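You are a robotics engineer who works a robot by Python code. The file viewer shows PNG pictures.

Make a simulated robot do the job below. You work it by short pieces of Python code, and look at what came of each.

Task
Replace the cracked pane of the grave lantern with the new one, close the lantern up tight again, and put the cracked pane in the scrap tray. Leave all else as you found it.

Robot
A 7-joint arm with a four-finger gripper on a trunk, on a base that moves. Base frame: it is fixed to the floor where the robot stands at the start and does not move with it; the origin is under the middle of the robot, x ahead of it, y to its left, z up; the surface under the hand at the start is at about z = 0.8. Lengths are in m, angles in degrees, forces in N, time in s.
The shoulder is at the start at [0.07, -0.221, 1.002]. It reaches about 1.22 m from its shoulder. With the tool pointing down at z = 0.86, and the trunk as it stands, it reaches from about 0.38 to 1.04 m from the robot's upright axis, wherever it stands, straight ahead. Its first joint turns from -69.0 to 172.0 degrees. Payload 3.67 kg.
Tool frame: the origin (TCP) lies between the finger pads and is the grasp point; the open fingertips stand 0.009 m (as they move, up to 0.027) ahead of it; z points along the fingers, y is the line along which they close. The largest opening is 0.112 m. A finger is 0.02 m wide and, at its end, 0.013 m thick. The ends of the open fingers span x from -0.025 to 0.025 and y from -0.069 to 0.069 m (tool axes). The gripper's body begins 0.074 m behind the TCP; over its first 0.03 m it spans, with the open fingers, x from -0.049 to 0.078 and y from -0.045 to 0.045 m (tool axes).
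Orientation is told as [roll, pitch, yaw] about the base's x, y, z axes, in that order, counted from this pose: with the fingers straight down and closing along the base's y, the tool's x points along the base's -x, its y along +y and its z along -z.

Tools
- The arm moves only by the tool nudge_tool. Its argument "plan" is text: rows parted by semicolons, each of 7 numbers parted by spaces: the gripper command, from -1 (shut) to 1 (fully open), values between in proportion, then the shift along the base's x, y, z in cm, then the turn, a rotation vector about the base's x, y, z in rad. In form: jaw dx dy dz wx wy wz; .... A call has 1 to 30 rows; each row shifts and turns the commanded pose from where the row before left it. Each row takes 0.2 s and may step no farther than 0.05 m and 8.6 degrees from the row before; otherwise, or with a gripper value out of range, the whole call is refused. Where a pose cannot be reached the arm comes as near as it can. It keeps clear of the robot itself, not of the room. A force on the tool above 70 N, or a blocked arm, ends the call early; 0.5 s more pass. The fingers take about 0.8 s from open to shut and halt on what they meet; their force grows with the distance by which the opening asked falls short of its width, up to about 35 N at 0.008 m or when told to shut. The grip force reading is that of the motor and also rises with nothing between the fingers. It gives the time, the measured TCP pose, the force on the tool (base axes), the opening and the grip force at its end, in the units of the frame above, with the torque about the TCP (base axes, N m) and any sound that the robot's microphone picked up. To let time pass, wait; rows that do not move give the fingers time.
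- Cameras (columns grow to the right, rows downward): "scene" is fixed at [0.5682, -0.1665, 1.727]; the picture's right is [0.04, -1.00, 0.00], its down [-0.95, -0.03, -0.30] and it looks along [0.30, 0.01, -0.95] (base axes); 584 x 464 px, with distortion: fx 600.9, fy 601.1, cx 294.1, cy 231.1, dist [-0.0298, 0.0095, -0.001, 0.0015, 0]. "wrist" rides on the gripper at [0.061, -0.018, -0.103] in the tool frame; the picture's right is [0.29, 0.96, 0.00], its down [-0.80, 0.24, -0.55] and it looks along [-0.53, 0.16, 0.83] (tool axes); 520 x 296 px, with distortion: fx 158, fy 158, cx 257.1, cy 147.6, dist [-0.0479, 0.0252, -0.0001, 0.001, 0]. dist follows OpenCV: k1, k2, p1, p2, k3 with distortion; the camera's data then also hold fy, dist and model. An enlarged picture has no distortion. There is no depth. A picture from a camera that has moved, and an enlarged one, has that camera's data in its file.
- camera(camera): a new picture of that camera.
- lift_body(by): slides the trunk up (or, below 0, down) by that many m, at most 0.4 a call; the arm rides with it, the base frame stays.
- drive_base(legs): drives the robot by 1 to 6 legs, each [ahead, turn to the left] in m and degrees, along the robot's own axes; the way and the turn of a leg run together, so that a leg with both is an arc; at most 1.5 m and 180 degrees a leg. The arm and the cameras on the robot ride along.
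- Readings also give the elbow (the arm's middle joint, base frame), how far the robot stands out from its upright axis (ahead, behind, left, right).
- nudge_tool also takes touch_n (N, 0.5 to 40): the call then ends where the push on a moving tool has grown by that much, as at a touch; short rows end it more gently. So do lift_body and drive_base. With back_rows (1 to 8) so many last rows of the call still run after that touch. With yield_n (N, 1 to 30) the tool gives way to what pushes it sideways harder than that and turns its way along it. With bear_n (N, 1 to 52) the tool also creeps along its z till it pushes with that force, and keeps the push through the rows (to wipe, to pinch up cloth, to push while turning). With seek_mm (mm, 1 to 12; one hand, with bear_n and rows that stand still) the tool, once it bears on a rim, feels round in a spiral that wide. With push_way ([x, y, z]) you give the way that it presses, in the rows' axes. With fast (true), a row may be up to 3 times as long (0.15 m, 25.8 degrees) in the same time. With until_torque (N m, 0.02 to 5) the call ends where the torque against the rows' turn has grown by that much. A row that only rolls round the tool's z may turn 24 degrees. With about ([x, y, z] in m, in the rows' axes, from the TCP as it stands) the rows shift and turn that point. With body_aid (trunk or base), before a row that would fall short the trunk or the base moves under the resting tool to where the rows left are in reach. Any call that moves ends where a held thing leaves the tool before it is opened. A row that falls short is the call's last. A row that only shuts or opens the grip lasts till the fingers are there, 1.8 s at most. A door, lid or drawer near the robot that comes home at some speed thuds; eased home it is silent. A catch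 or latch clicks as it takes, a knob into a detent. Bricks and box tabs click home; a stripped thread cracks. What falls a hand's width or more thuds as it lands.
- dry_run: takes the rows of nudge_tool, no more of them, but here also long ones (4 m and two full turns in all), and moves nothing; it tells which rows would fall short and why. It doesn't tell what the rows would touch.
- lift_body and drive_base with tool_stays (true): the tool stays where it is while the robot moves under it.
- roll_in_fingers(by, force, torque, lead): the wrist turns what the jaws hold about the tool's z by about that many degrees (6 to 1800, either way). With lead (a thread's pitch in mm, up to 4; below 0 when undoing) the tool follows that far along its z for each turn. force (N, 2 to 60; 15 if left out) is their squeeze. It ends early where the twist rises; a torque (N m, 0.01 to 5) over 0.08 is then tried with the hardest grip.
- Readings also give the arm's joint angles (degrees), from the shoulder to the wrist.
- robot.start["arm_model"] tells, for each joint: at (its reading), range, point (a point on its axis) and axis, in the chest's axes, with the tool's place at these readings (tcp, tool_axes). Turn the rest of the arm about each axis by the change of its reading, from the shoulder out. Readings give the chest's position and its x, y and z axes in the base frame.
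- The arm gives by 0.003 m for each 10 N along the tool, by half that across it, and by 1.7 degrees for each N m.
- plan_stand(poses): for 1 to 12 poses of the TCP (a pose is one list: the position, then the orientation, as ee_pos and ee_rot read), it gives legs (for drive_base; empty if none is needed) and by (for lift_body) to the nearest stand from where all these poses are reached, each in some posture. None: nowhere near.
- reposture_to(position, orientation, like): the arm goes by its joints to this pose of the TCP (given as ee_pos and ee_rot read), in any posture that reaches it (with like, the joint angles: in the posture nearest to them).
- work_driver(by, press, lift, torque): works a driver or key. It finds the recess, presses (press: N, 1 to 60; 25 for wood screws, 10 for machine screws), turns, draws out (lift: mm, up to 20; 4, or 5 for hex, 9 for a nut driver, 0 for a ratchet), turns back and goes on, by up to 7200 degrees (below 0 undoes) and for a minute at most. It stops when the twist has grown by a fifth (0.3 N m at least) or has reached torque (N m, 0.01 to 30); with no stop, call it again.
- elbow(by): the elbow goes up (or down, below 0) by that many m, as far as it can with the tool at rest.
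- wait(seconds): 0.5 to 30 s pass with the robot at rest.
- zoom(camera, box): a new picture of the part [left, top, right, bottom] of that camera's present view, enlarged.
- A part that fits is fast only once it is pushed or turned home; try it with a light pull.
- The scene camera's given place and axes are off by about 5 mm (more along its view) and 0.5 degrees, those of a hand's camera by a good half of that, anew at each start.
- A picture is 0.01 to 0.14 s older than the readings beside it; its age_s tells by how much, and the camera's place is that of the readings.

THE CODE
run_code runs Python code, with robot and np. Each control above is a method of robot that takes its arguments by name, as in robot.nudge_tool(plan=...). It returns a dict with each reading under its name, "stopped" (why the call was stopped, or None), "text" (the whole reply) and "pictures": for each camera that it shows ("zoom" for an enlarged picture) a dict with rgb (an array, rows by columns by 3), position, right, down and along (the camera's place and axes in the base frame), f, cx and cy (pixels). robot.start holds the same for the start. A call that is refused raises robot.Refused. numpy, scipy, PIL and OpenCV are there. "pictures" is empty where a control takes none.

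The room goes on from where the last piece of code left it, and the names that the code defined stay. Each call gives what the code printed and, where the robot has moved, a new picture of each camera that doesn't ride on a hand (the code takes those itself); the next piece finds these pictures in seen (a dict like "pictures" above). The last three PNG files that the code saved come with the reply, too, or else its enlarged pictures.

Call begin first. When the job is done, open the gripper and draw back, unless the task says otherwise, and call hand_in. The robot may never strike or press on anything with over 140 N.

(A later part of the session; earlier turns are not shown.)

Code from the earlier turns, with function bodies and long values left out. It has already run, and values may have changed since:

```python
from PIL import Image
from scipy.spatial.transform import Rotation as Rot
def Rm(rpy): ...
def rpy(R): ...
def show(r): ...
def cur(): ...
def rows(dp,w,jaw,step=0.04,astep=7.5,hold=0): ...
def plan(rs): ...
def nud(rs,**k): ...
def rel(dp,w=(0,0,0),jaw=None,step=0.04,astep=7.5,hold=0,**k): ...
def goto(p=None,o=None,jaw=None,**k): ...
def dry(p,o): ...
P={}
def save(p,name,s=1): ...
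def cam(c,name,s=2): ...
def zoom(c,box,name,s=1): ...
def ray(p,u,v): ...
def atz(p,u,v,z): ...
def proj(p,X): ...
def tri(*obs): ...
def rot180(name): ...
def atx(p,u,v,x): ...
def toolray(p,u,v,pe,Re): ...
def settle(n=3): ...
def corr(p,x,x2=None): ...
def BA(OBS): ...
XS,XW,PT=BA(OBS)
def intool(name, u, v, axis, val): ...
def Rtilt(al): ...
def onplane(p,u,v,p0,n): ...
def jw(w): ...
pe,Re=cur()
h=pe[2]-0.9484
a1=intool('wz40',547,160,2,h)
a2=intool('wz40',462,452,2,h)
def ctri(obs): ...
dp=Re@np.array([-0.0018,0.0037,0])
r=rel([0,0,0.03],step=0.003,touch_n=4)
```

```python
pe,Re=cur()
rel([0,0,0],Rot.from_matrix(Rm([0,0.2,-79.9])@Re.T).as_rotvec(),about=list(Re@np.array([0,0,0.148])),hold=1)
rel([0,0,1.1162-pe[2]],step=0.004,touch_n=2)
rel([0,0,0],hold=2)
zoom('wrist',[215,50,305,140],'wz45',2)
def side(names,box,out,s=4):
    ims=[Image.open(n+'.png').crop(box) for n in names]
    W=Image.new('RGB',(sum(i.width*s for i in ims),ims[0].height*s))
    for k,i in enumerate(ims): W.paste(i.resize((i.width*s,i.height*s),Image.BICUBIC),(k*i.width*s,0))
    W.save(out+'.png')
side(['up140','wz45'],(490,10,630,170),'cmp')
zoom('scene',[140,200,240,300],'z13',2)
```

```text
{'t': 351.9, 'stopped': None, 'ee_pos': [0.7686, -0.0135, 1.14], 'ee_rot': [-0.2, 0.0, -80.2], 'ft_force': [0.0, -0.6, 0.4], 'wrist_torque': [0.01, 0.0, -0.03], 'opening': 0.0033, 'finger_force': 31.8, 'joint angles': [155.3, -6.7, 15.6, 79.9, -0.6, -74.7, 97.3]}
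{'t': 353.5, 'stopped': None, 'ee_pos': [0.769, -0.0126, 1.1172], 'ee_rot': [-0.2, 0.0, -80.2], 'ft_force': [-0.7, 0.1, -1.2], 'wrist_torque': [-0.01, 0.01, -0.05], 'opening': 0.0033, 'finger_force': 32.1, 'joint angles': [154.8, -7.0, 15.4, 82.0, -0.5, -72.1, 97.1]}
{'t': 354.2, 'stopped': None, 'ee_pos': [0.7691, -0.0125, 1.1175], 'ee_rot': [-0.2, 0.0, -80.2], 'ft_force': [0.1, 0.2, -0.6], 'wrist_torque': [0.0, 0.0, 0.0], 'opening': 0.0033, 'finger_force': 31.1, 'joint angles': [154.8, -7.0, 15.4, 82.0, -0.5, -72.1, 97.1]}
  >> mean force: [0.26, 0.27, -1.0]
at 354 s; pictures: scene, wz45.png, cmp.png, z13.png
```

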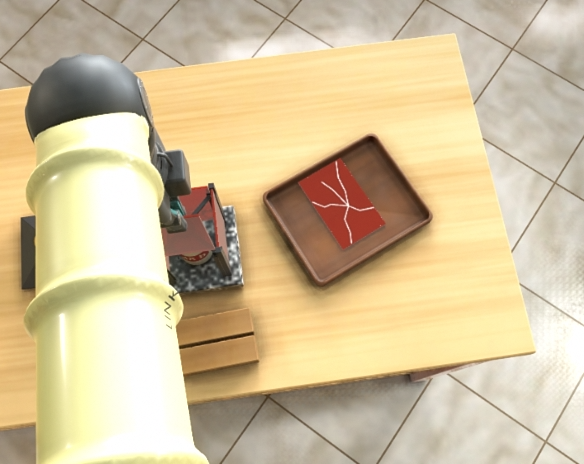

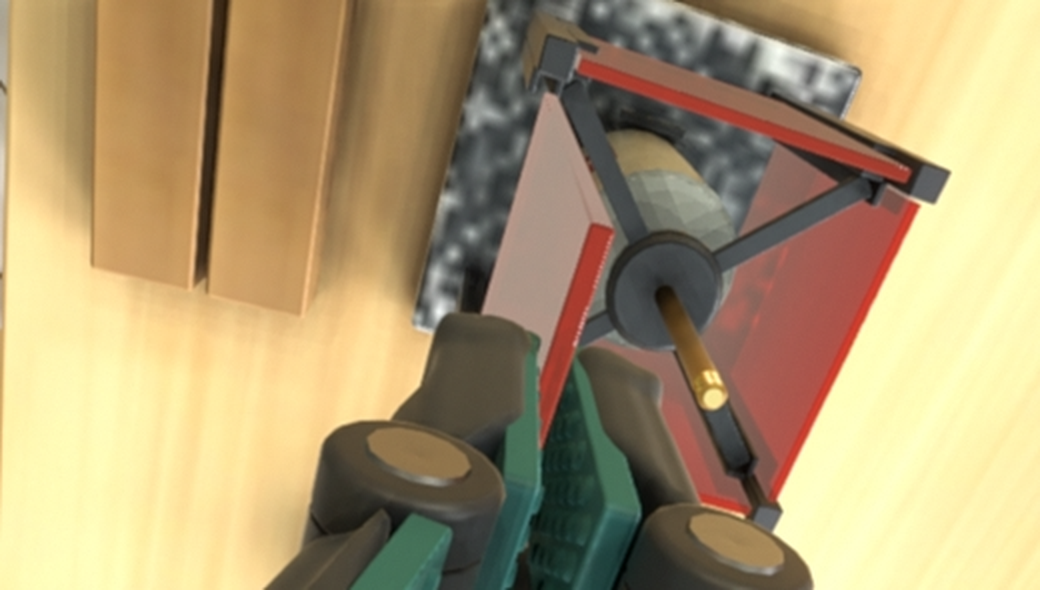

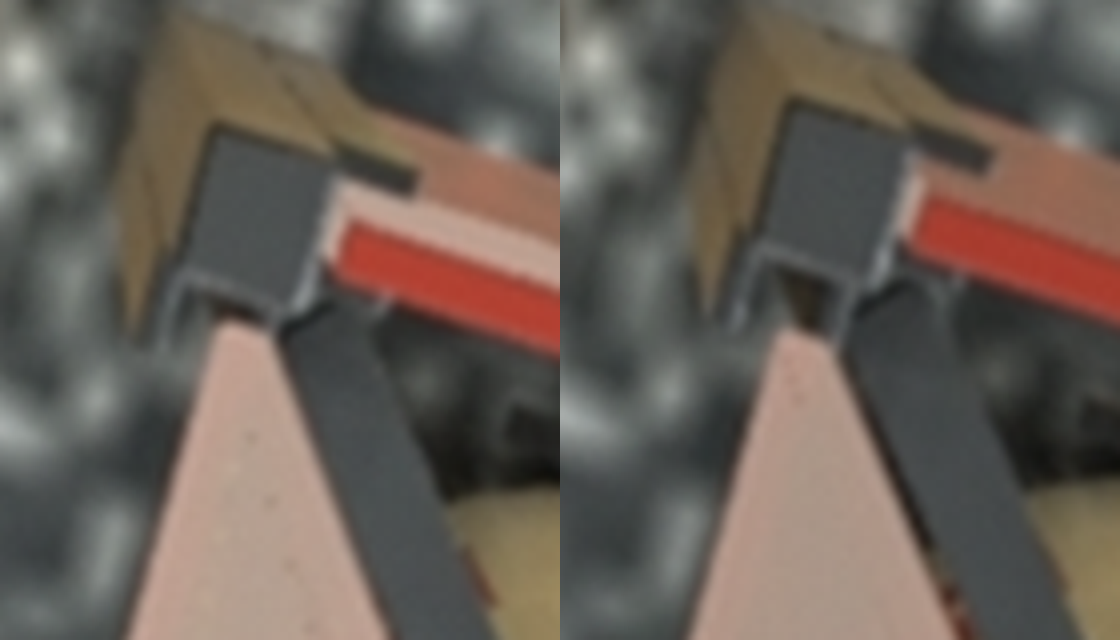

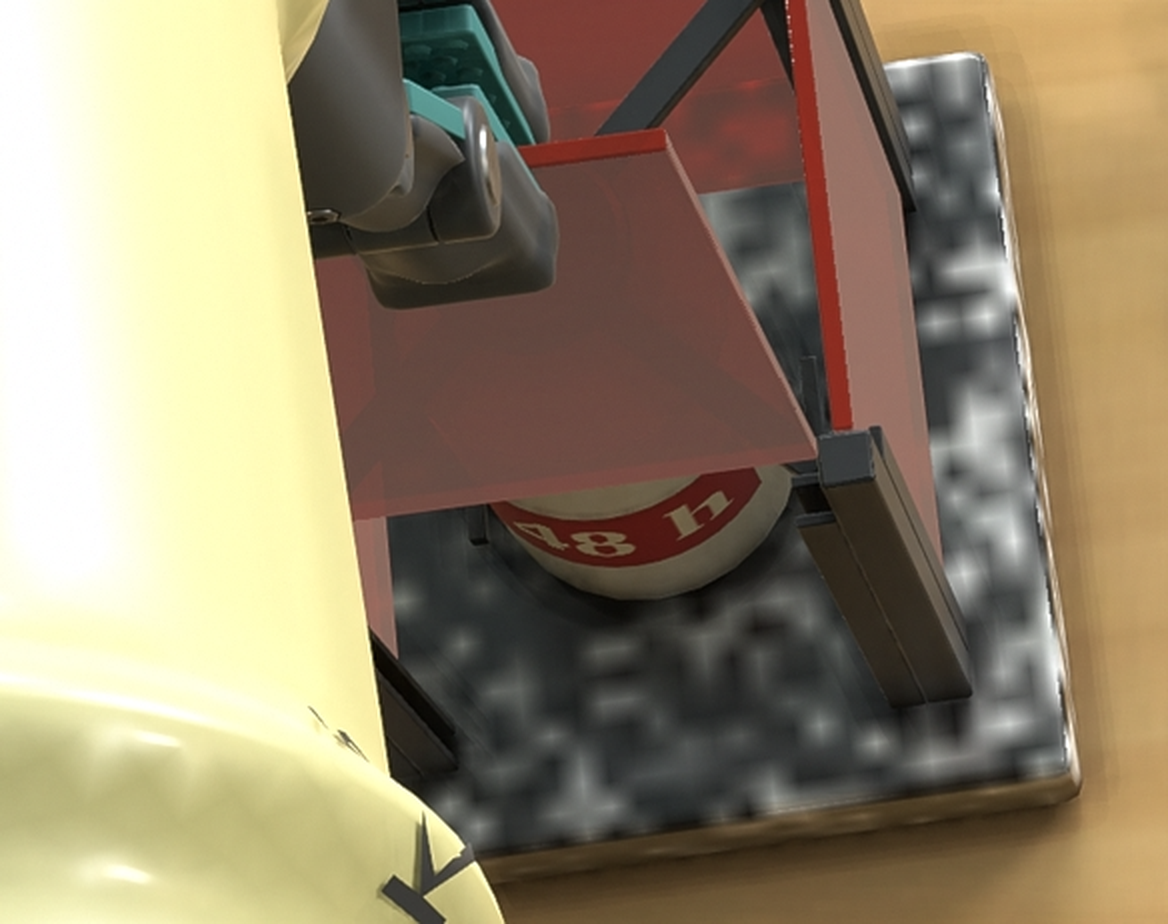

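```python
pe,Re=cur()
rel(Re@np.array([0.0019,0.0002,0])+[0,0,-0.002],[0,0,np.radians(0.3)],hold=3)
zoom('wrist',[215,50,305,140],'wz46',2)
side(['up140','wz46'],(490,10,630,170),'cmp')
zoom('scene',[175,225,235,285],'z14',2)
```

```text
{'t': 355.1, 'stopped': None, 'ee_pos': [0.7675, -0.0103, 1.1152], 'ee_rot': [-0.2, 0.0, -80.2], 'ft_force': [0.1, -0.7, -1.5], 'wrist_torque': [0.01, 0.01, 0.01], 'opening': 0.0033, 'finger_force': 31.7, 'joint angles': [154.7, -7.1, 15.5, 82.0, -0.4, -72.0, 97.2]}
  >> mean force: [0.03, 0.16, -0.57]
at 355 s; pictures: scene, wz46.png, cmp.png, z14.png
```

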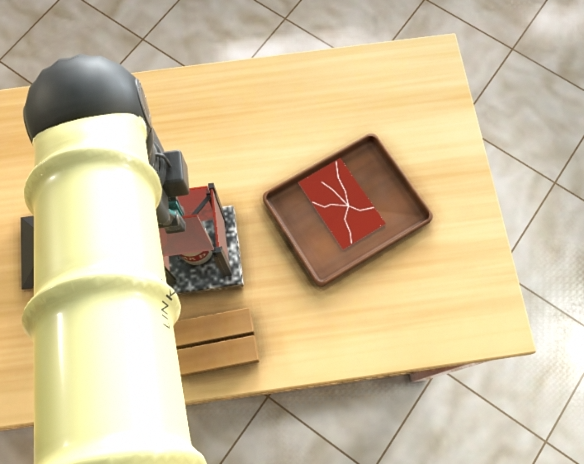

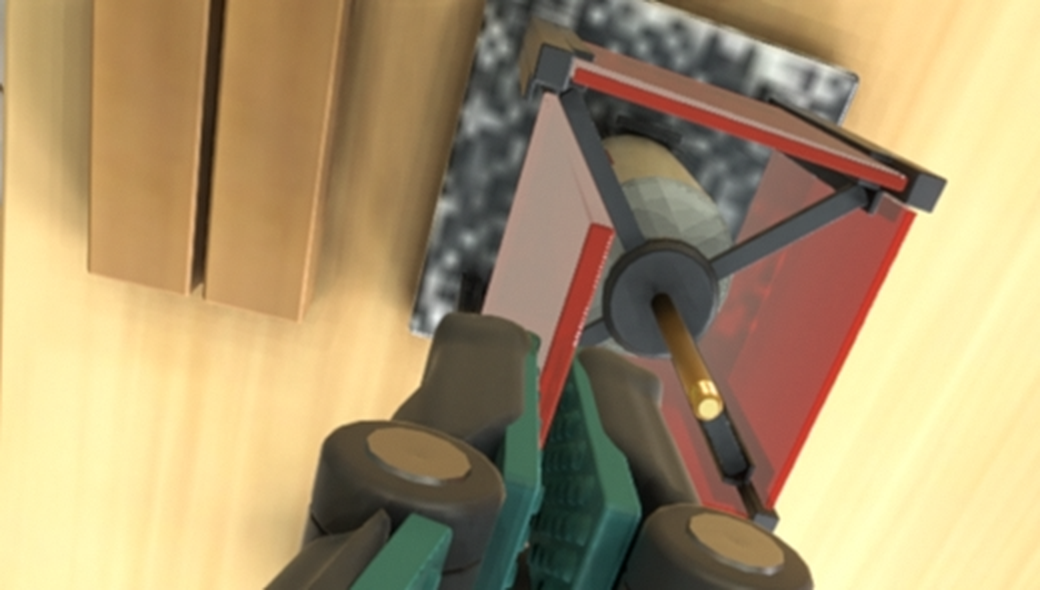

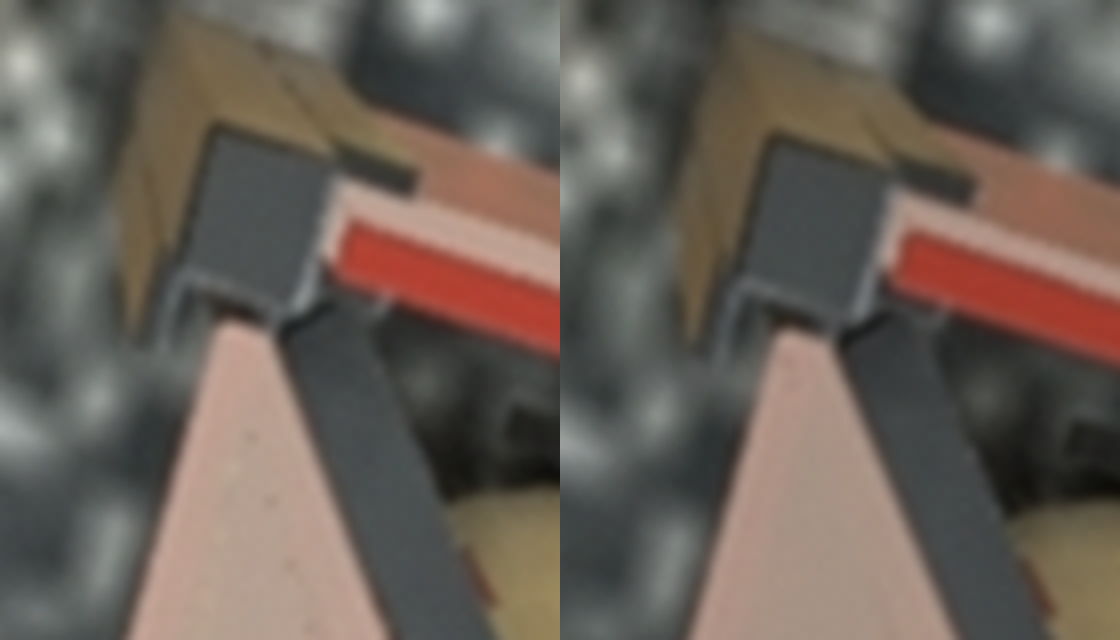

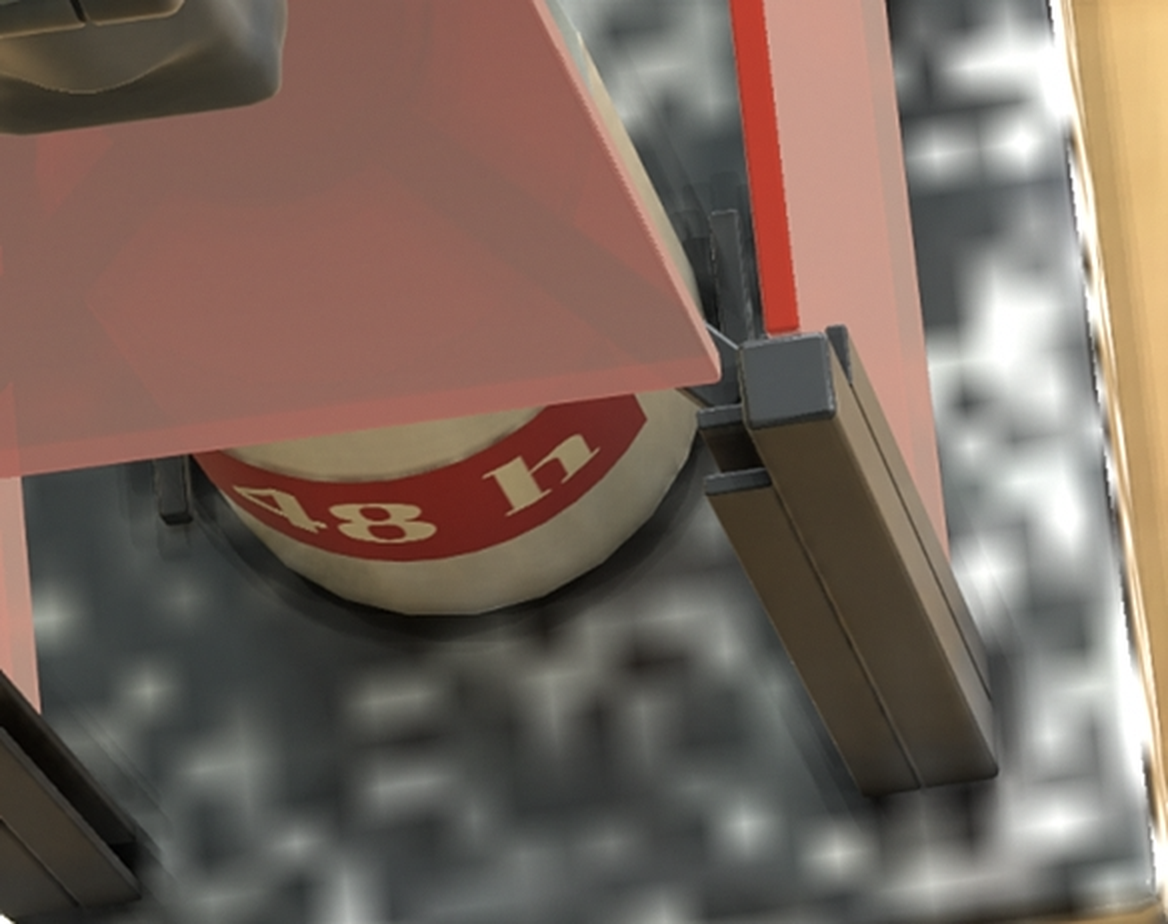

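```python
rel([0,0,-0.0155],step=0.0015,touch_n=2)
rel([0,0,0],hold=2)
zoom('wrist',[215,50,305,140],'wz47',2)
side(['up125','wz47'],(490,10,630,170),'cmp')
zoom('scene',[175,225,235,285],'z15',2)
```

```text
{'t': 357.8, 'stopped': None, 'ee_pos': [0.7666, -0.0124, 1.1003], 'ee_rot': [0.3, 0.2, -80.1], 'ft_force': [-0.3, -0.2, -0.8], 'wrist_torque': [0.03, -0.01, 0.01], 'opening': 0.0033, 'finger_force': 32.3, 'joint angles': [154.4, -6.5, 16.2, 83.8, -1.2, -69.6, 97.8]}
{'t': 358.6, 'stopped': None, 'ee_pos': [0.7676, -0.0108, 1.1001], 'ee_rot': [0.1, 0.2, -80.1], 'ft_force': [-0.1, -0.3, -1.6], 'wrist_torque': [0.03, -0.01, -0.02], 'opening': 0.0033, 'finger_force': 31.0, 'joint angles': [154.3, -6.5, 16.2, 83.7, -1.2, -69.7, 97.9]}
  >> mean force: [-0.05, -0.16, -0.75]
at 359 s; pictures: scene, wz47.png, cmp.png, z15.png
```

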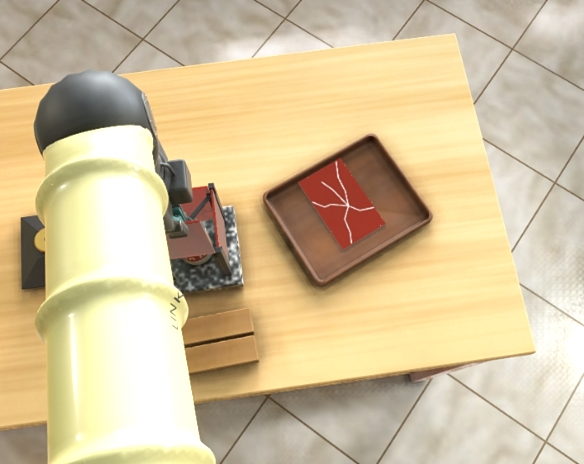

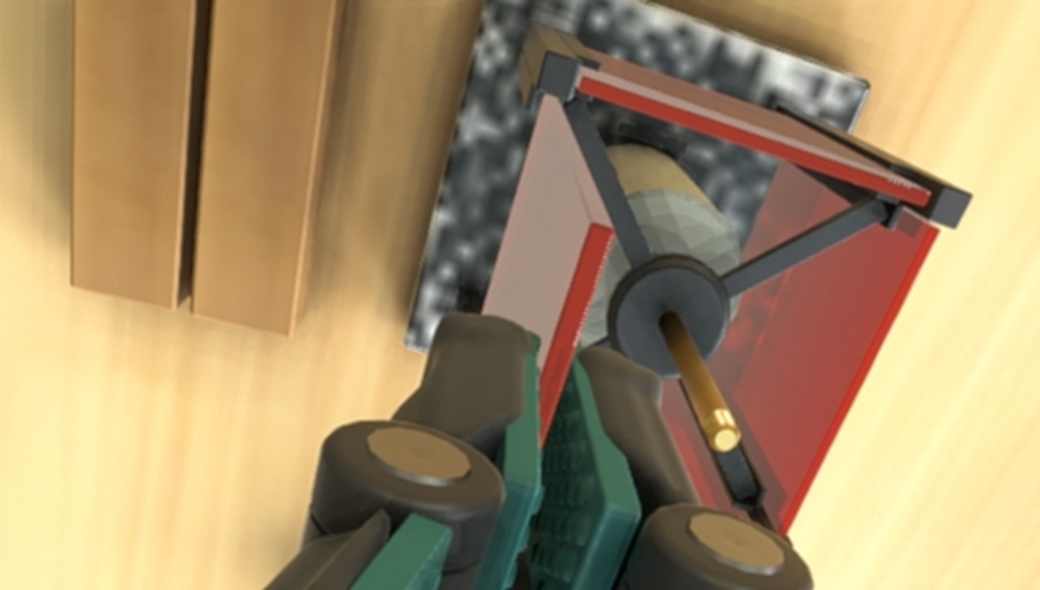

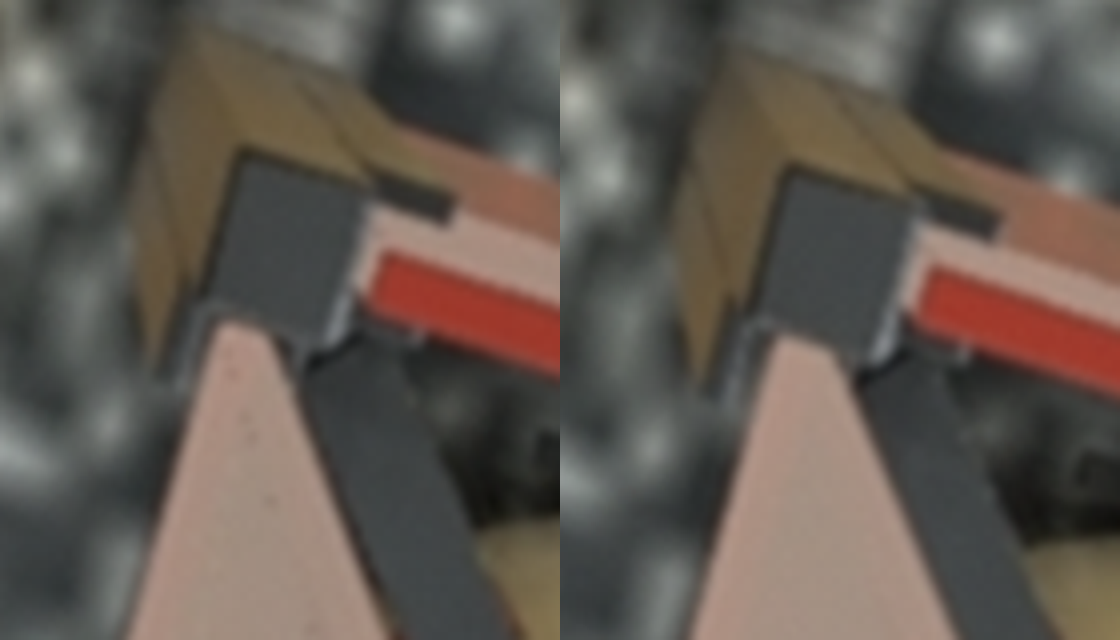

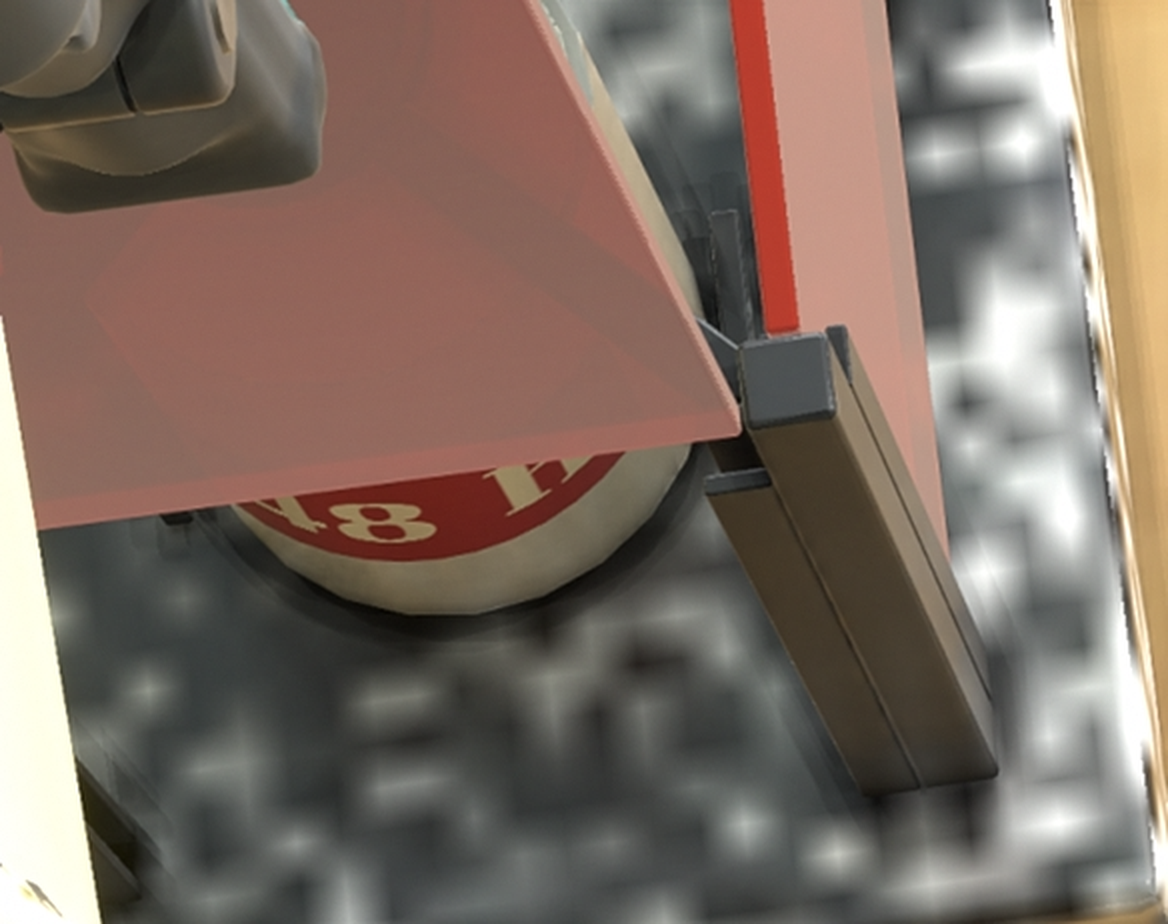

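```python
pe,Re=cur()
rel(Re@np.array([-0.0002,-0.0003,0])+[0,0,-0.001],hold=1)
r=rel([0,0,-0.016],step=0.001,touch_n=2)
rel([0,0,0],hold=2)
zoom('wrist',[215,50,305,140],'wz48',2)
side(['up110','wz48'],(490,30,630,190),'cmp')
zoom('scene',[175,225,235,285],'z16',2)
```

```text
{'t': 359.1, 'stopped': None, 'ee_pos': [0.7666, -0.0116, 1.0988], 'ee_rot': [0.1, 0.2, -80.1], 'ft_force': [0.0, 0.7, -0.3], 'wrist_torque': [0.0, 0.05, -0.02], 'opening': 0.0033, 'finger_force': 31.2, 'joint angles': [154.3, -6.5, 16.1, 83.7, -1.2, -69.7, 97.8]}
{'t': 362.5, 'stopped': None, 'ee_pos': [0.7671, -0.0118, 1.0825], 'ee_rot': [0.1, 0.2, -80.1], 'ft_force': [0.4, 0.4, 0.1], 'wrist_torque': [0.0, 0.07, 0.03], 'opening': 0.0033, 'finger_force': 32.3, 'joint angles': [153.8, -6.7, 16.0, 84.9, -1.1, -68.0, 97.8]}
{'t': 363.2, 'stopped': None, 'ee_pos': [0.767, -0.0118, 1.0826], 'ee_rot': [0.1, 0.2, -80.1], 'ft_force': [0.9, 0.3, -0.7], 'wrist_torque': [-0.04, -0.01, 0.0], 'opening': 0.0033, 'finger_force': 31.6, 'joint angles': [153.8, -6.7, 16.0, 84.9, -1.1, -68.0, 97.8]}
  >> mean force: [-0.39, 0.08, -0.78]
at 363 s; pictures: scene, wz48.png, cmp.png, z16.png
```

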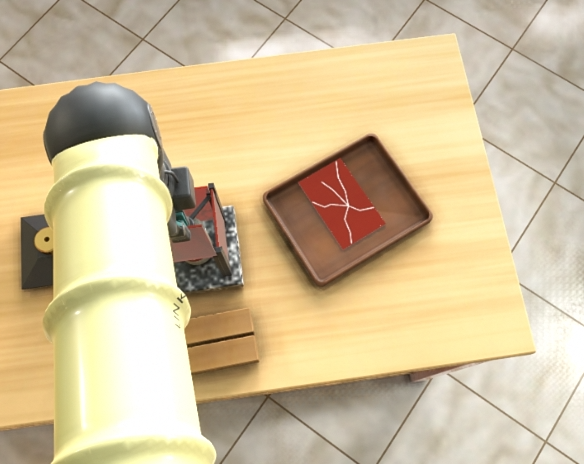

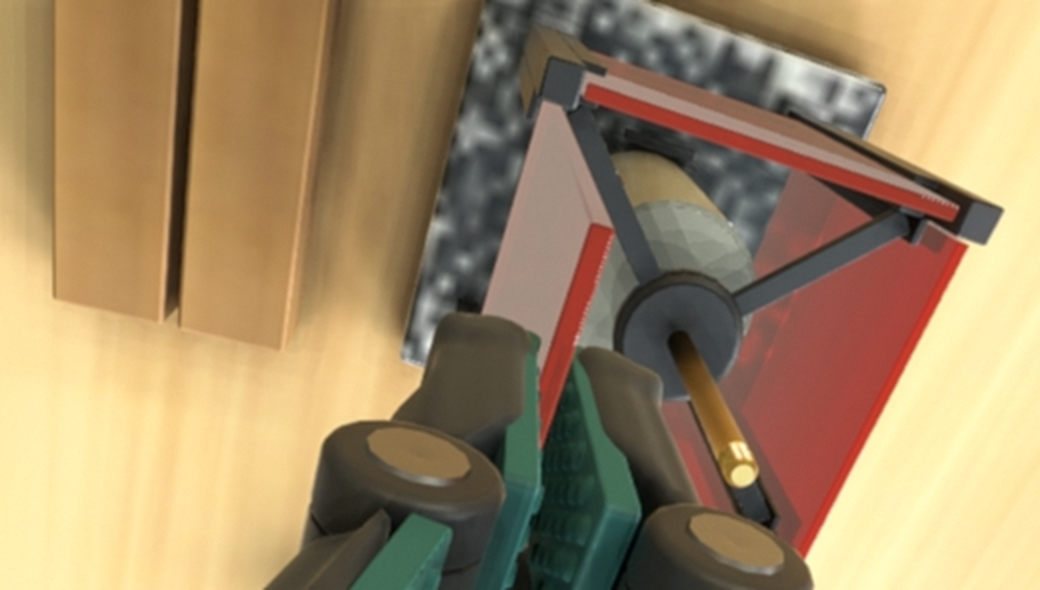

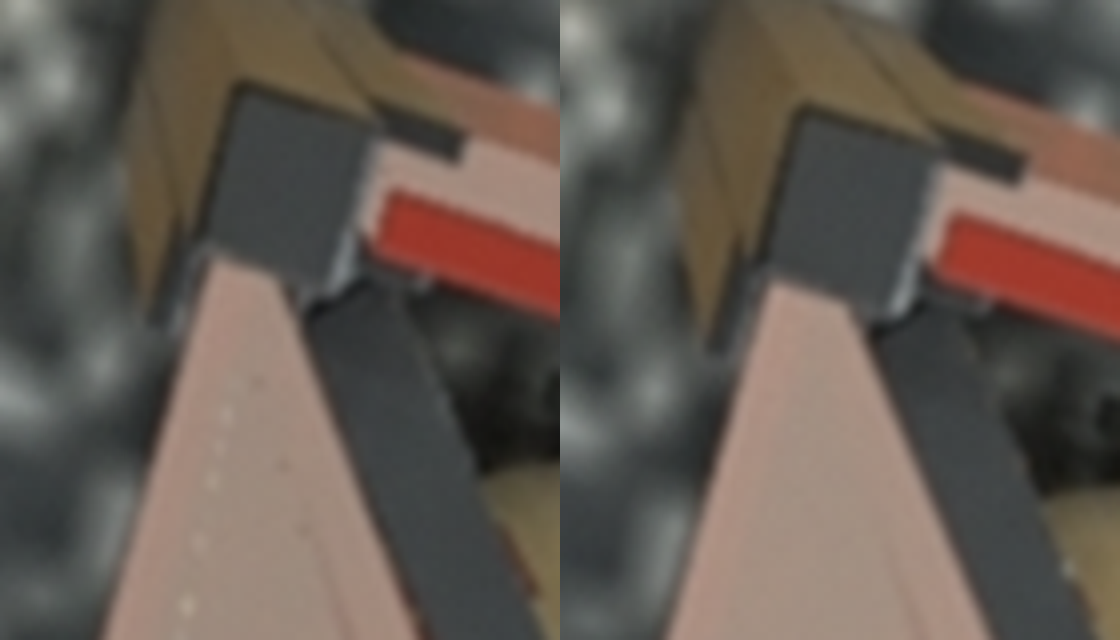

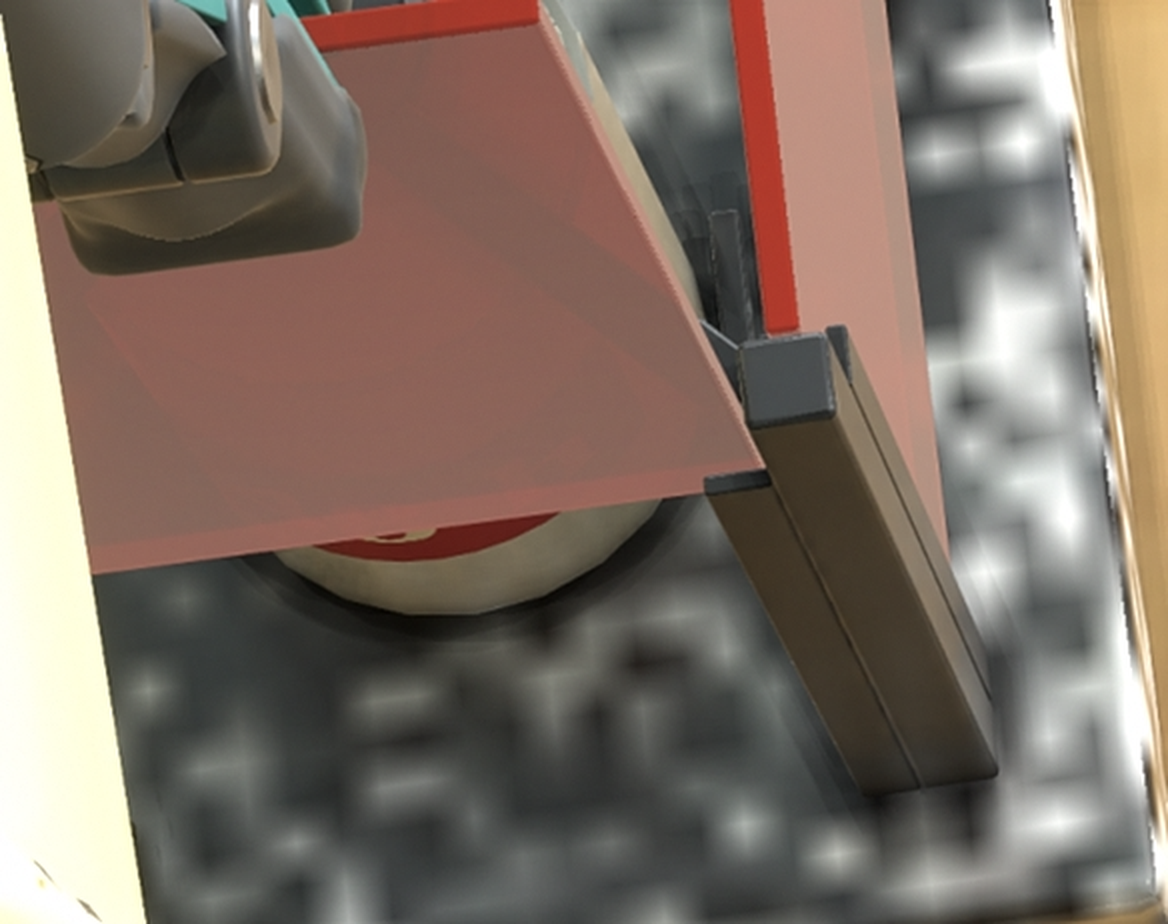

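```python
rel(Re@np.array([-0.0003,0,0])+[0,0,-0.001],hold=0)
for k in range(4):
    r=rel([0,0,-0.0245],step=0.0025,touch_n=3)
    if r['stopped']: break
    r=rel([0,0,0],hold=2)
if not r['stopped']:
    r=rel([0,0,-0.014],step=0.001,touch_n=2.5)
rel([0,0,0],hold=2)
zoom('wrist',[190,40,330,180],'wz49',2)
```

```text
{'t': 363.7, 'stopped': None, 'ee_pos': [0.7649, -0.0118, 1.0809], 'ee_rot': [0.2, 0.2, -80.1], 'ft_force': [0.7, 0.8, -0.5], 'wrist_torque': [0.02, 0.0, 0.0], 'opening': 0.0033, 'finger_force': 31.7, 'joint angles': [153.9, -6.7, 16.0, 85.2, -1.1, -67.7, 97.7]}
{'t': 366.1, 'stopped': None, 'ee_pos': [0.7679, -0.0111, 1.057], 'ee_rot': [0.0, 0.3, -80.1], 'ft_force': [-0.3, -0.4, 0.2], 'wrist_torque': [-0.03, 0.02, 0.0], 'opening': 0.0033, 'finger_force': 31.2, 'joint angles': [152.8, -7.1, 15.7, 86.6, -1.0, -65.4, 97.6]}
{'t': 366.7, 'stopped': None, 'ee_pos': [0.7678, -0.0111, 1.0572], 'ee_rot': [0.1, 0.2, -80.1], 'ft_force': [-0.5, -0.1, -1.2], 'wrist_torque': [0.01, 0.03, 0.01], 'opening': 0.0033, 'finger_force': 31.6, 'joint angles': [152.8, -7.1, 15.7, 86.6, -1.0, -65.3, 97.6]}
  >> mean force: [-0.04, -0.05, -1.14]
{'t': 369.1, 'stopped': None, 'ee_pos': [0.7675, -0.0115, 1.0305], 'ee_rot': [0.1, 0.3, -80.1], 'ft_force': [-1.4, -0.6, -1.0], 'wrist_torque': [-0.02, 0.05, 0.02], 'opening': 0.0033, 'finger_force': 32.1, 'joint angles': [151.8, -7.5, 15.4, 88.2, -0.8, -62.7, 97.5]}
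{'t': 369.8, 'stopped': None, 'ee_pos': [0.7674, -0.0113, 1.0305], 'ee_rot': [0.1, 0.2, -80.1], 'ft_force': [-0.1, 0.5, -1.0], 'wrist_torque': [-0.01, 0.01, 0.02], 'opening': 0.0033, 'finger_force': 31.9, 'joint angles': [151.8, -7.5, 15.4, 88.2, -0.8, -62.6, 97.5]}
  >> mean force: [-0.34, -0.44, -1.21]
{'t': 372.2, 'stopped': None, 'ee_pos': [0.7671, -0.0112, 1.0055], 'ee_rot': [0.1, 0.2, -80.0], 'ft_force': [-0.2, -0.6, -1.0], 'wrist_torque': [0.01, 0.02, 0.02], 'opening': 0.0033, 'finger_force': 31.7, 'joint angles': [150.7, -7.9, 15.1, 89.5, -0.7, -60.2, 97.3]}
{'t': 372.8, 'stopped': None, 'ee_pos': [0.7672, -0.0114, 1.0057], 'ee_rot': [0.1, 0.2, -80.0], 'ft_force': [-0.3, 0.1, -1.2], 'wrist_torque': [0.0, 0.03, 0.01], 'opening': 0.0033, 'finger_force': 31.2, 'joint angles': [150.8, -7.9, 15.1, 89.5, -0.7, -60.2, 97.3]}
  >> mean force: [-0.53, -0.06, -0.81]
{'t': 375.3, 'stopped': None, 'ee_pos': [0.7667, -0.0107, 0.98], 'ee_rot': [0.1, 0.2, -80.1], 'ft_force': [0.3, -2.2, 0.1], 'wrist_torque': [-0.05, 0.01, 0.01], 'opening': 0.0033, 'finger_force': 30.9, 'joint angles': [149.5, -7.8, 15.4, 90.8, -1.3, -57.7, 97.9]}
{'t': 376.0, 'stopped': None, 'ee_pos': [0.7667, -0.0108, 0.9801], 'ee_rot': [0.1, 0.2, -80.1], 'ft_force': [-0.8, 0.1, -0.5], 'wrist_torque': [0.02, 0.01, 0.01], 'opening': 0.0033, 'finger_force': 31.5, 'joint angles': [149.5, -7.8, 15.3, 90.8, -1.3, -57.7, 97.9]}
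  >> mean force: [-0.08, -0.05, -0.68]
{'t': 378.7, 'stopped': "stopped in row 11: the force on the tool changed by as much as was asked; the commanded pose now lies on the row's line, as far along as the tool got", 'ee_pos': [0.7672, -0.0113, 0.9733], 'ee_rot': [0.1, 0.2, -80.1], 'ft_force': [-0.1, 0.0, -1.0], 'wrist_torque': [0.02, 0.03, -0.01], 'opening': 0.0033, 'finger_force': 31.4, 'joint angles': [149.1, -7.9, 15.2, 91.1, -1.3, -57.0, 97.8]}
{'t': 379.3, 'stopped': None, 'ee_pos': [0.7668, -0.0105, 0.974], 'ee_rot': [0.1, 0.2, -80.1], 'ft_force': [0.0, -0.8, -0.3], 'wrist_torque': [-0.04, -0.01, -0.02], 'opening': 0.0033, 'finger_force': 31.7, 'joint angles': [149.2, -8.0, 15.2, 91.3, -1.2, -56.9, 97.9]}
  >> mean force: [0.11, -0.72, -0.81]
at 379 s; pictures: scene, wz49.png
```

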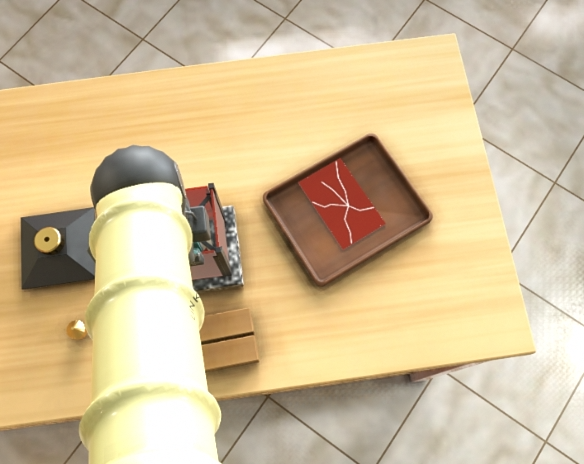

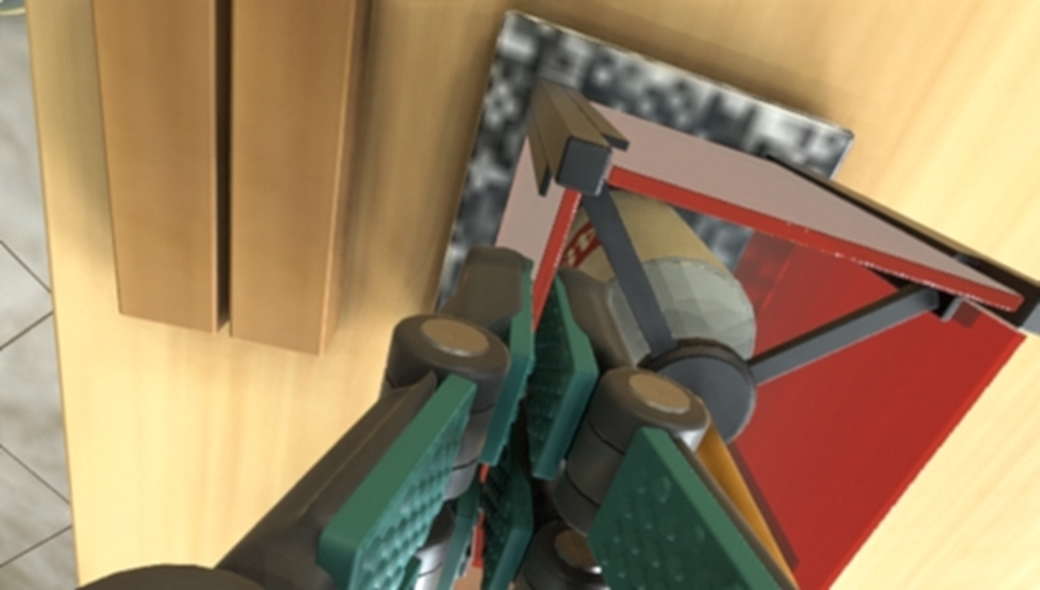

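```python
rel([0,0,-0.0006],hold=1)
rel([0,0,0],jaw=jw(0.008),hold=2)
rel([0,0,0],jaw=jw(0.014),hold=2)
zoom('wrist',[190,40,330,180],'wz50',2)
rel([0,0,0.03],step=0.005,touch_n=3)
rel([0,0,0.09],step=0.02)
goto([0.79,0.10,1.10],[0,0,-35])
goto([0.8113,0.2205,1.06],[0,-0.1,10.2],jaw=0.1)
zoom('scene',[135,175,245,295],'z17',2)
```

```text
{'t': 379.8, 'stopped': None, 'ee_pos': [0.7669, -0.0106, 0.974], 'ee_rot': [0.1, 0.2, -80.1], 'ft_force': [-0.1, 0.1, 0.3], 'wrist_torque': [-0.02, 0.03, 0.03], 'opening': 0.0033, 'finger_force': 31.3, 'joint angles': [149.1, -8.0, 15.2, 91.2, -1.2, -56.9, 97.9]}
{'t': 380.6, 'stopped': None, 'ee_pos': [0.7672, -0.0108, 0.9737], 'ee_rot': [0.1, 0.3, -80.1], 'ft_force': [-0.2, -0.3, -0.7], 'wrist_torque': [0.02, -0.03, 0.01], 'opening': 0.0077, 'finger_force': 0.1, 'joint angles': [149.1, -8.0, 15.2, 91.2, -1.2, -56.9, 97.8]}
  >> mean force: [-0.03, 0.25, 0.13]
{'t': 381.6, 'stopped': None, 'ee_pos': [0.7679, -0.0097, 0.9724], 'ee_rot': [0.1, 0.3, -80.1], 'ft_force': [0.2, 0.5, -0.2], 'wrist_torque': [0.01, 0.02, 0.01], 'opening': 0.0141, 'finger_force': 0.0, 'joint angles': [149.1, -8.0, 15.2, 91.1, -1.2, -56.9, 97.9]}
  >> mean force: [-0.04, -0.14, 0.09]
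{'t': 383.2, 'stopped': None, 'ee_pos': [0.7674, -0.0101, 1.0019], 'ee_rot': [0.1, 0.3, -80.1], 'ft_force': [0.0, 0.1, -0.2], 'wrist_torque': [-0.01, -0.02, 0.01], 'opening': 0.0141, 'finger_force': 0.0, 'joint angles': [150.6, -7.7, 15.3, 89.8, -0.9, -59.8, 97.6]}
{'t': 384.6, 'stopped': None, 'ee_pos': [0.7671, -0.0123, 1.0928], 'ee_rot': [0.1, 0.3, -80.1], 'ft_force': [-0.2, -0.2, 0.4], 'wrist_torque': [0.0, 0.01, -0.04], 'opening': 0.0141, 'finger_force': 0.1, 'joint angles': [154.3, -6.8, 15.7, 84.4, -0.8, -69.0, 97.4]}
{'t': 386.5, 'stopped': None, 'ee_pos': [0.7892, 0.1013, 1.0989], 'ee_rot': [-0.3, -0.4, -34.8], 'ft_force': [0.1, 0.8, -1.0], 'wrist_torque': [0.0, -0.01, -0.02], 'opening': 0.0141, 'finger_force': 0.0, 'joint angles': [146.4, -7.6, 28.9, 72.3, -10.6, -75.0, 66.0]}
{'t': 388.4, 'stopped': None, 'ee_pos': [0.8123, 0.2187, 1.06], 'ee_rot': [0.4, 0.2, 10.2], 'ft_force': [0.9, -1.1, -0.1], 'wrist_torque': [-0.04, -0.02, -0.02], 'opening': 0.062, 'finger_force': 0.0, 'joint angles': [135.0, -12.5, 39.8, 58.6, -19.6, -79.1, 30.8]}
at 388 s; pictures: scene, wz50.png, z17.png
```

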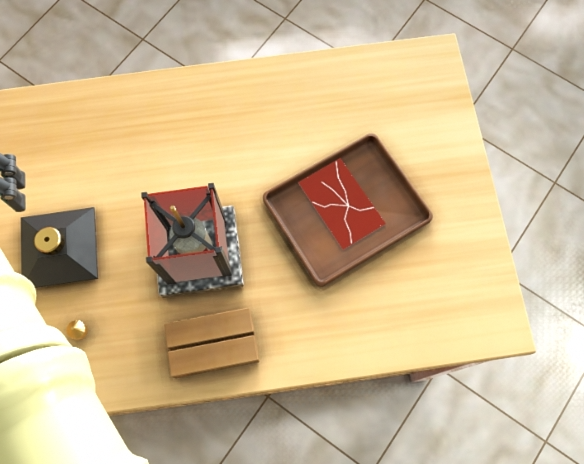

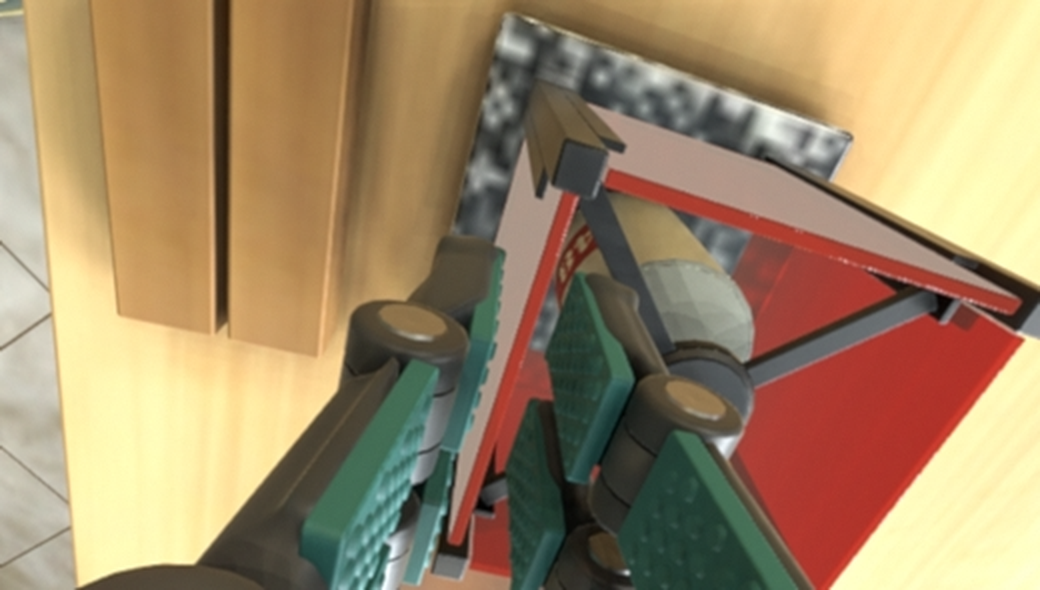

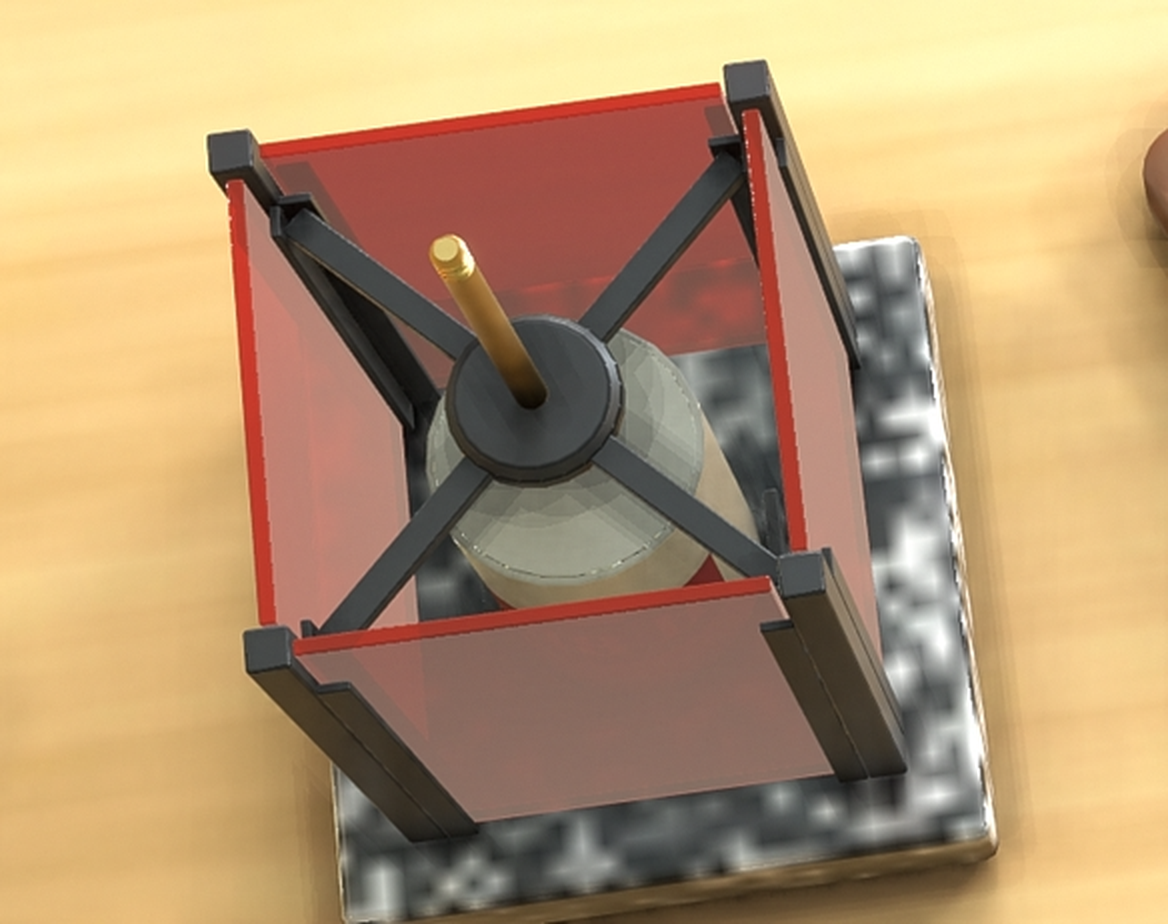

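```python
goto([0.8113,0.2205,0.91],[0,-0.1,10.2],step=0.03)
settle(3)
goto([0.8113,0.2205,0.8678],[0,-0.1,10.2],step=0.005,touch_n=3)
rel([0,0,0],hold=2)
zoom('wrist',[190,60,330,200],'wz51',2)
side(['wz26','wz51'],(300,0,860,460),'cmp',1)
```

```text
{'t': 390.1, 'stopped': None, 'ee_pos': [0.8098, 0.2222, 0.9105], 'ee_rot': [-0.3, -0.2, 10.2], 'ft_force': [-0.2, 0.6, -1.6], 'wrist_torque': [-0.01, -0.05, 0.0], 'opening': 0.062, 'finger_force': 0.0, 'joint angles': [129.7, -13.4, 36.9, 67.6, -22.5, -65.5, 33.7]}
avg [0.8112 0.2221 0.9094] [-0.3, -0.2, 10.2]
{'t': 394.7, 'stopped': None, 'ee_pos': [0.8116, 0.2194, 0.8683], 'ee_rot': [0.3, -0.2, 10.3], 'ft_force': [0.2, 0.0, 0.8], 'wrist_torque': [0.01, 0.0, 0.01], 'opening': 0.062, 'finger_force': 0.1, 'joint angles': [127.7, -13.8, 35.6, 69.0, -22.6, -61.8, 33.7]}
{'t': 395.3, 'stopped': None, 'ee_pos': [0.8116, 0.2196, 0.8685], 'ee_rot': [0.3, -0.2, 10.3], 'ft_force': [0.6, -0.5, 0.6], 'wrist_torque': [0.05, 0.0, 0.01], 'opening': 0.062, 'finger_force': 0.1, 'joint angles': [127.7, -13.8, 35.6, 69.0, -22.6, -61.8, 33.7]}
  >> mean force: [0.21, -0.06, -0.24]
at 395 s; pictures: scene, wz51.png, cmp.png
```

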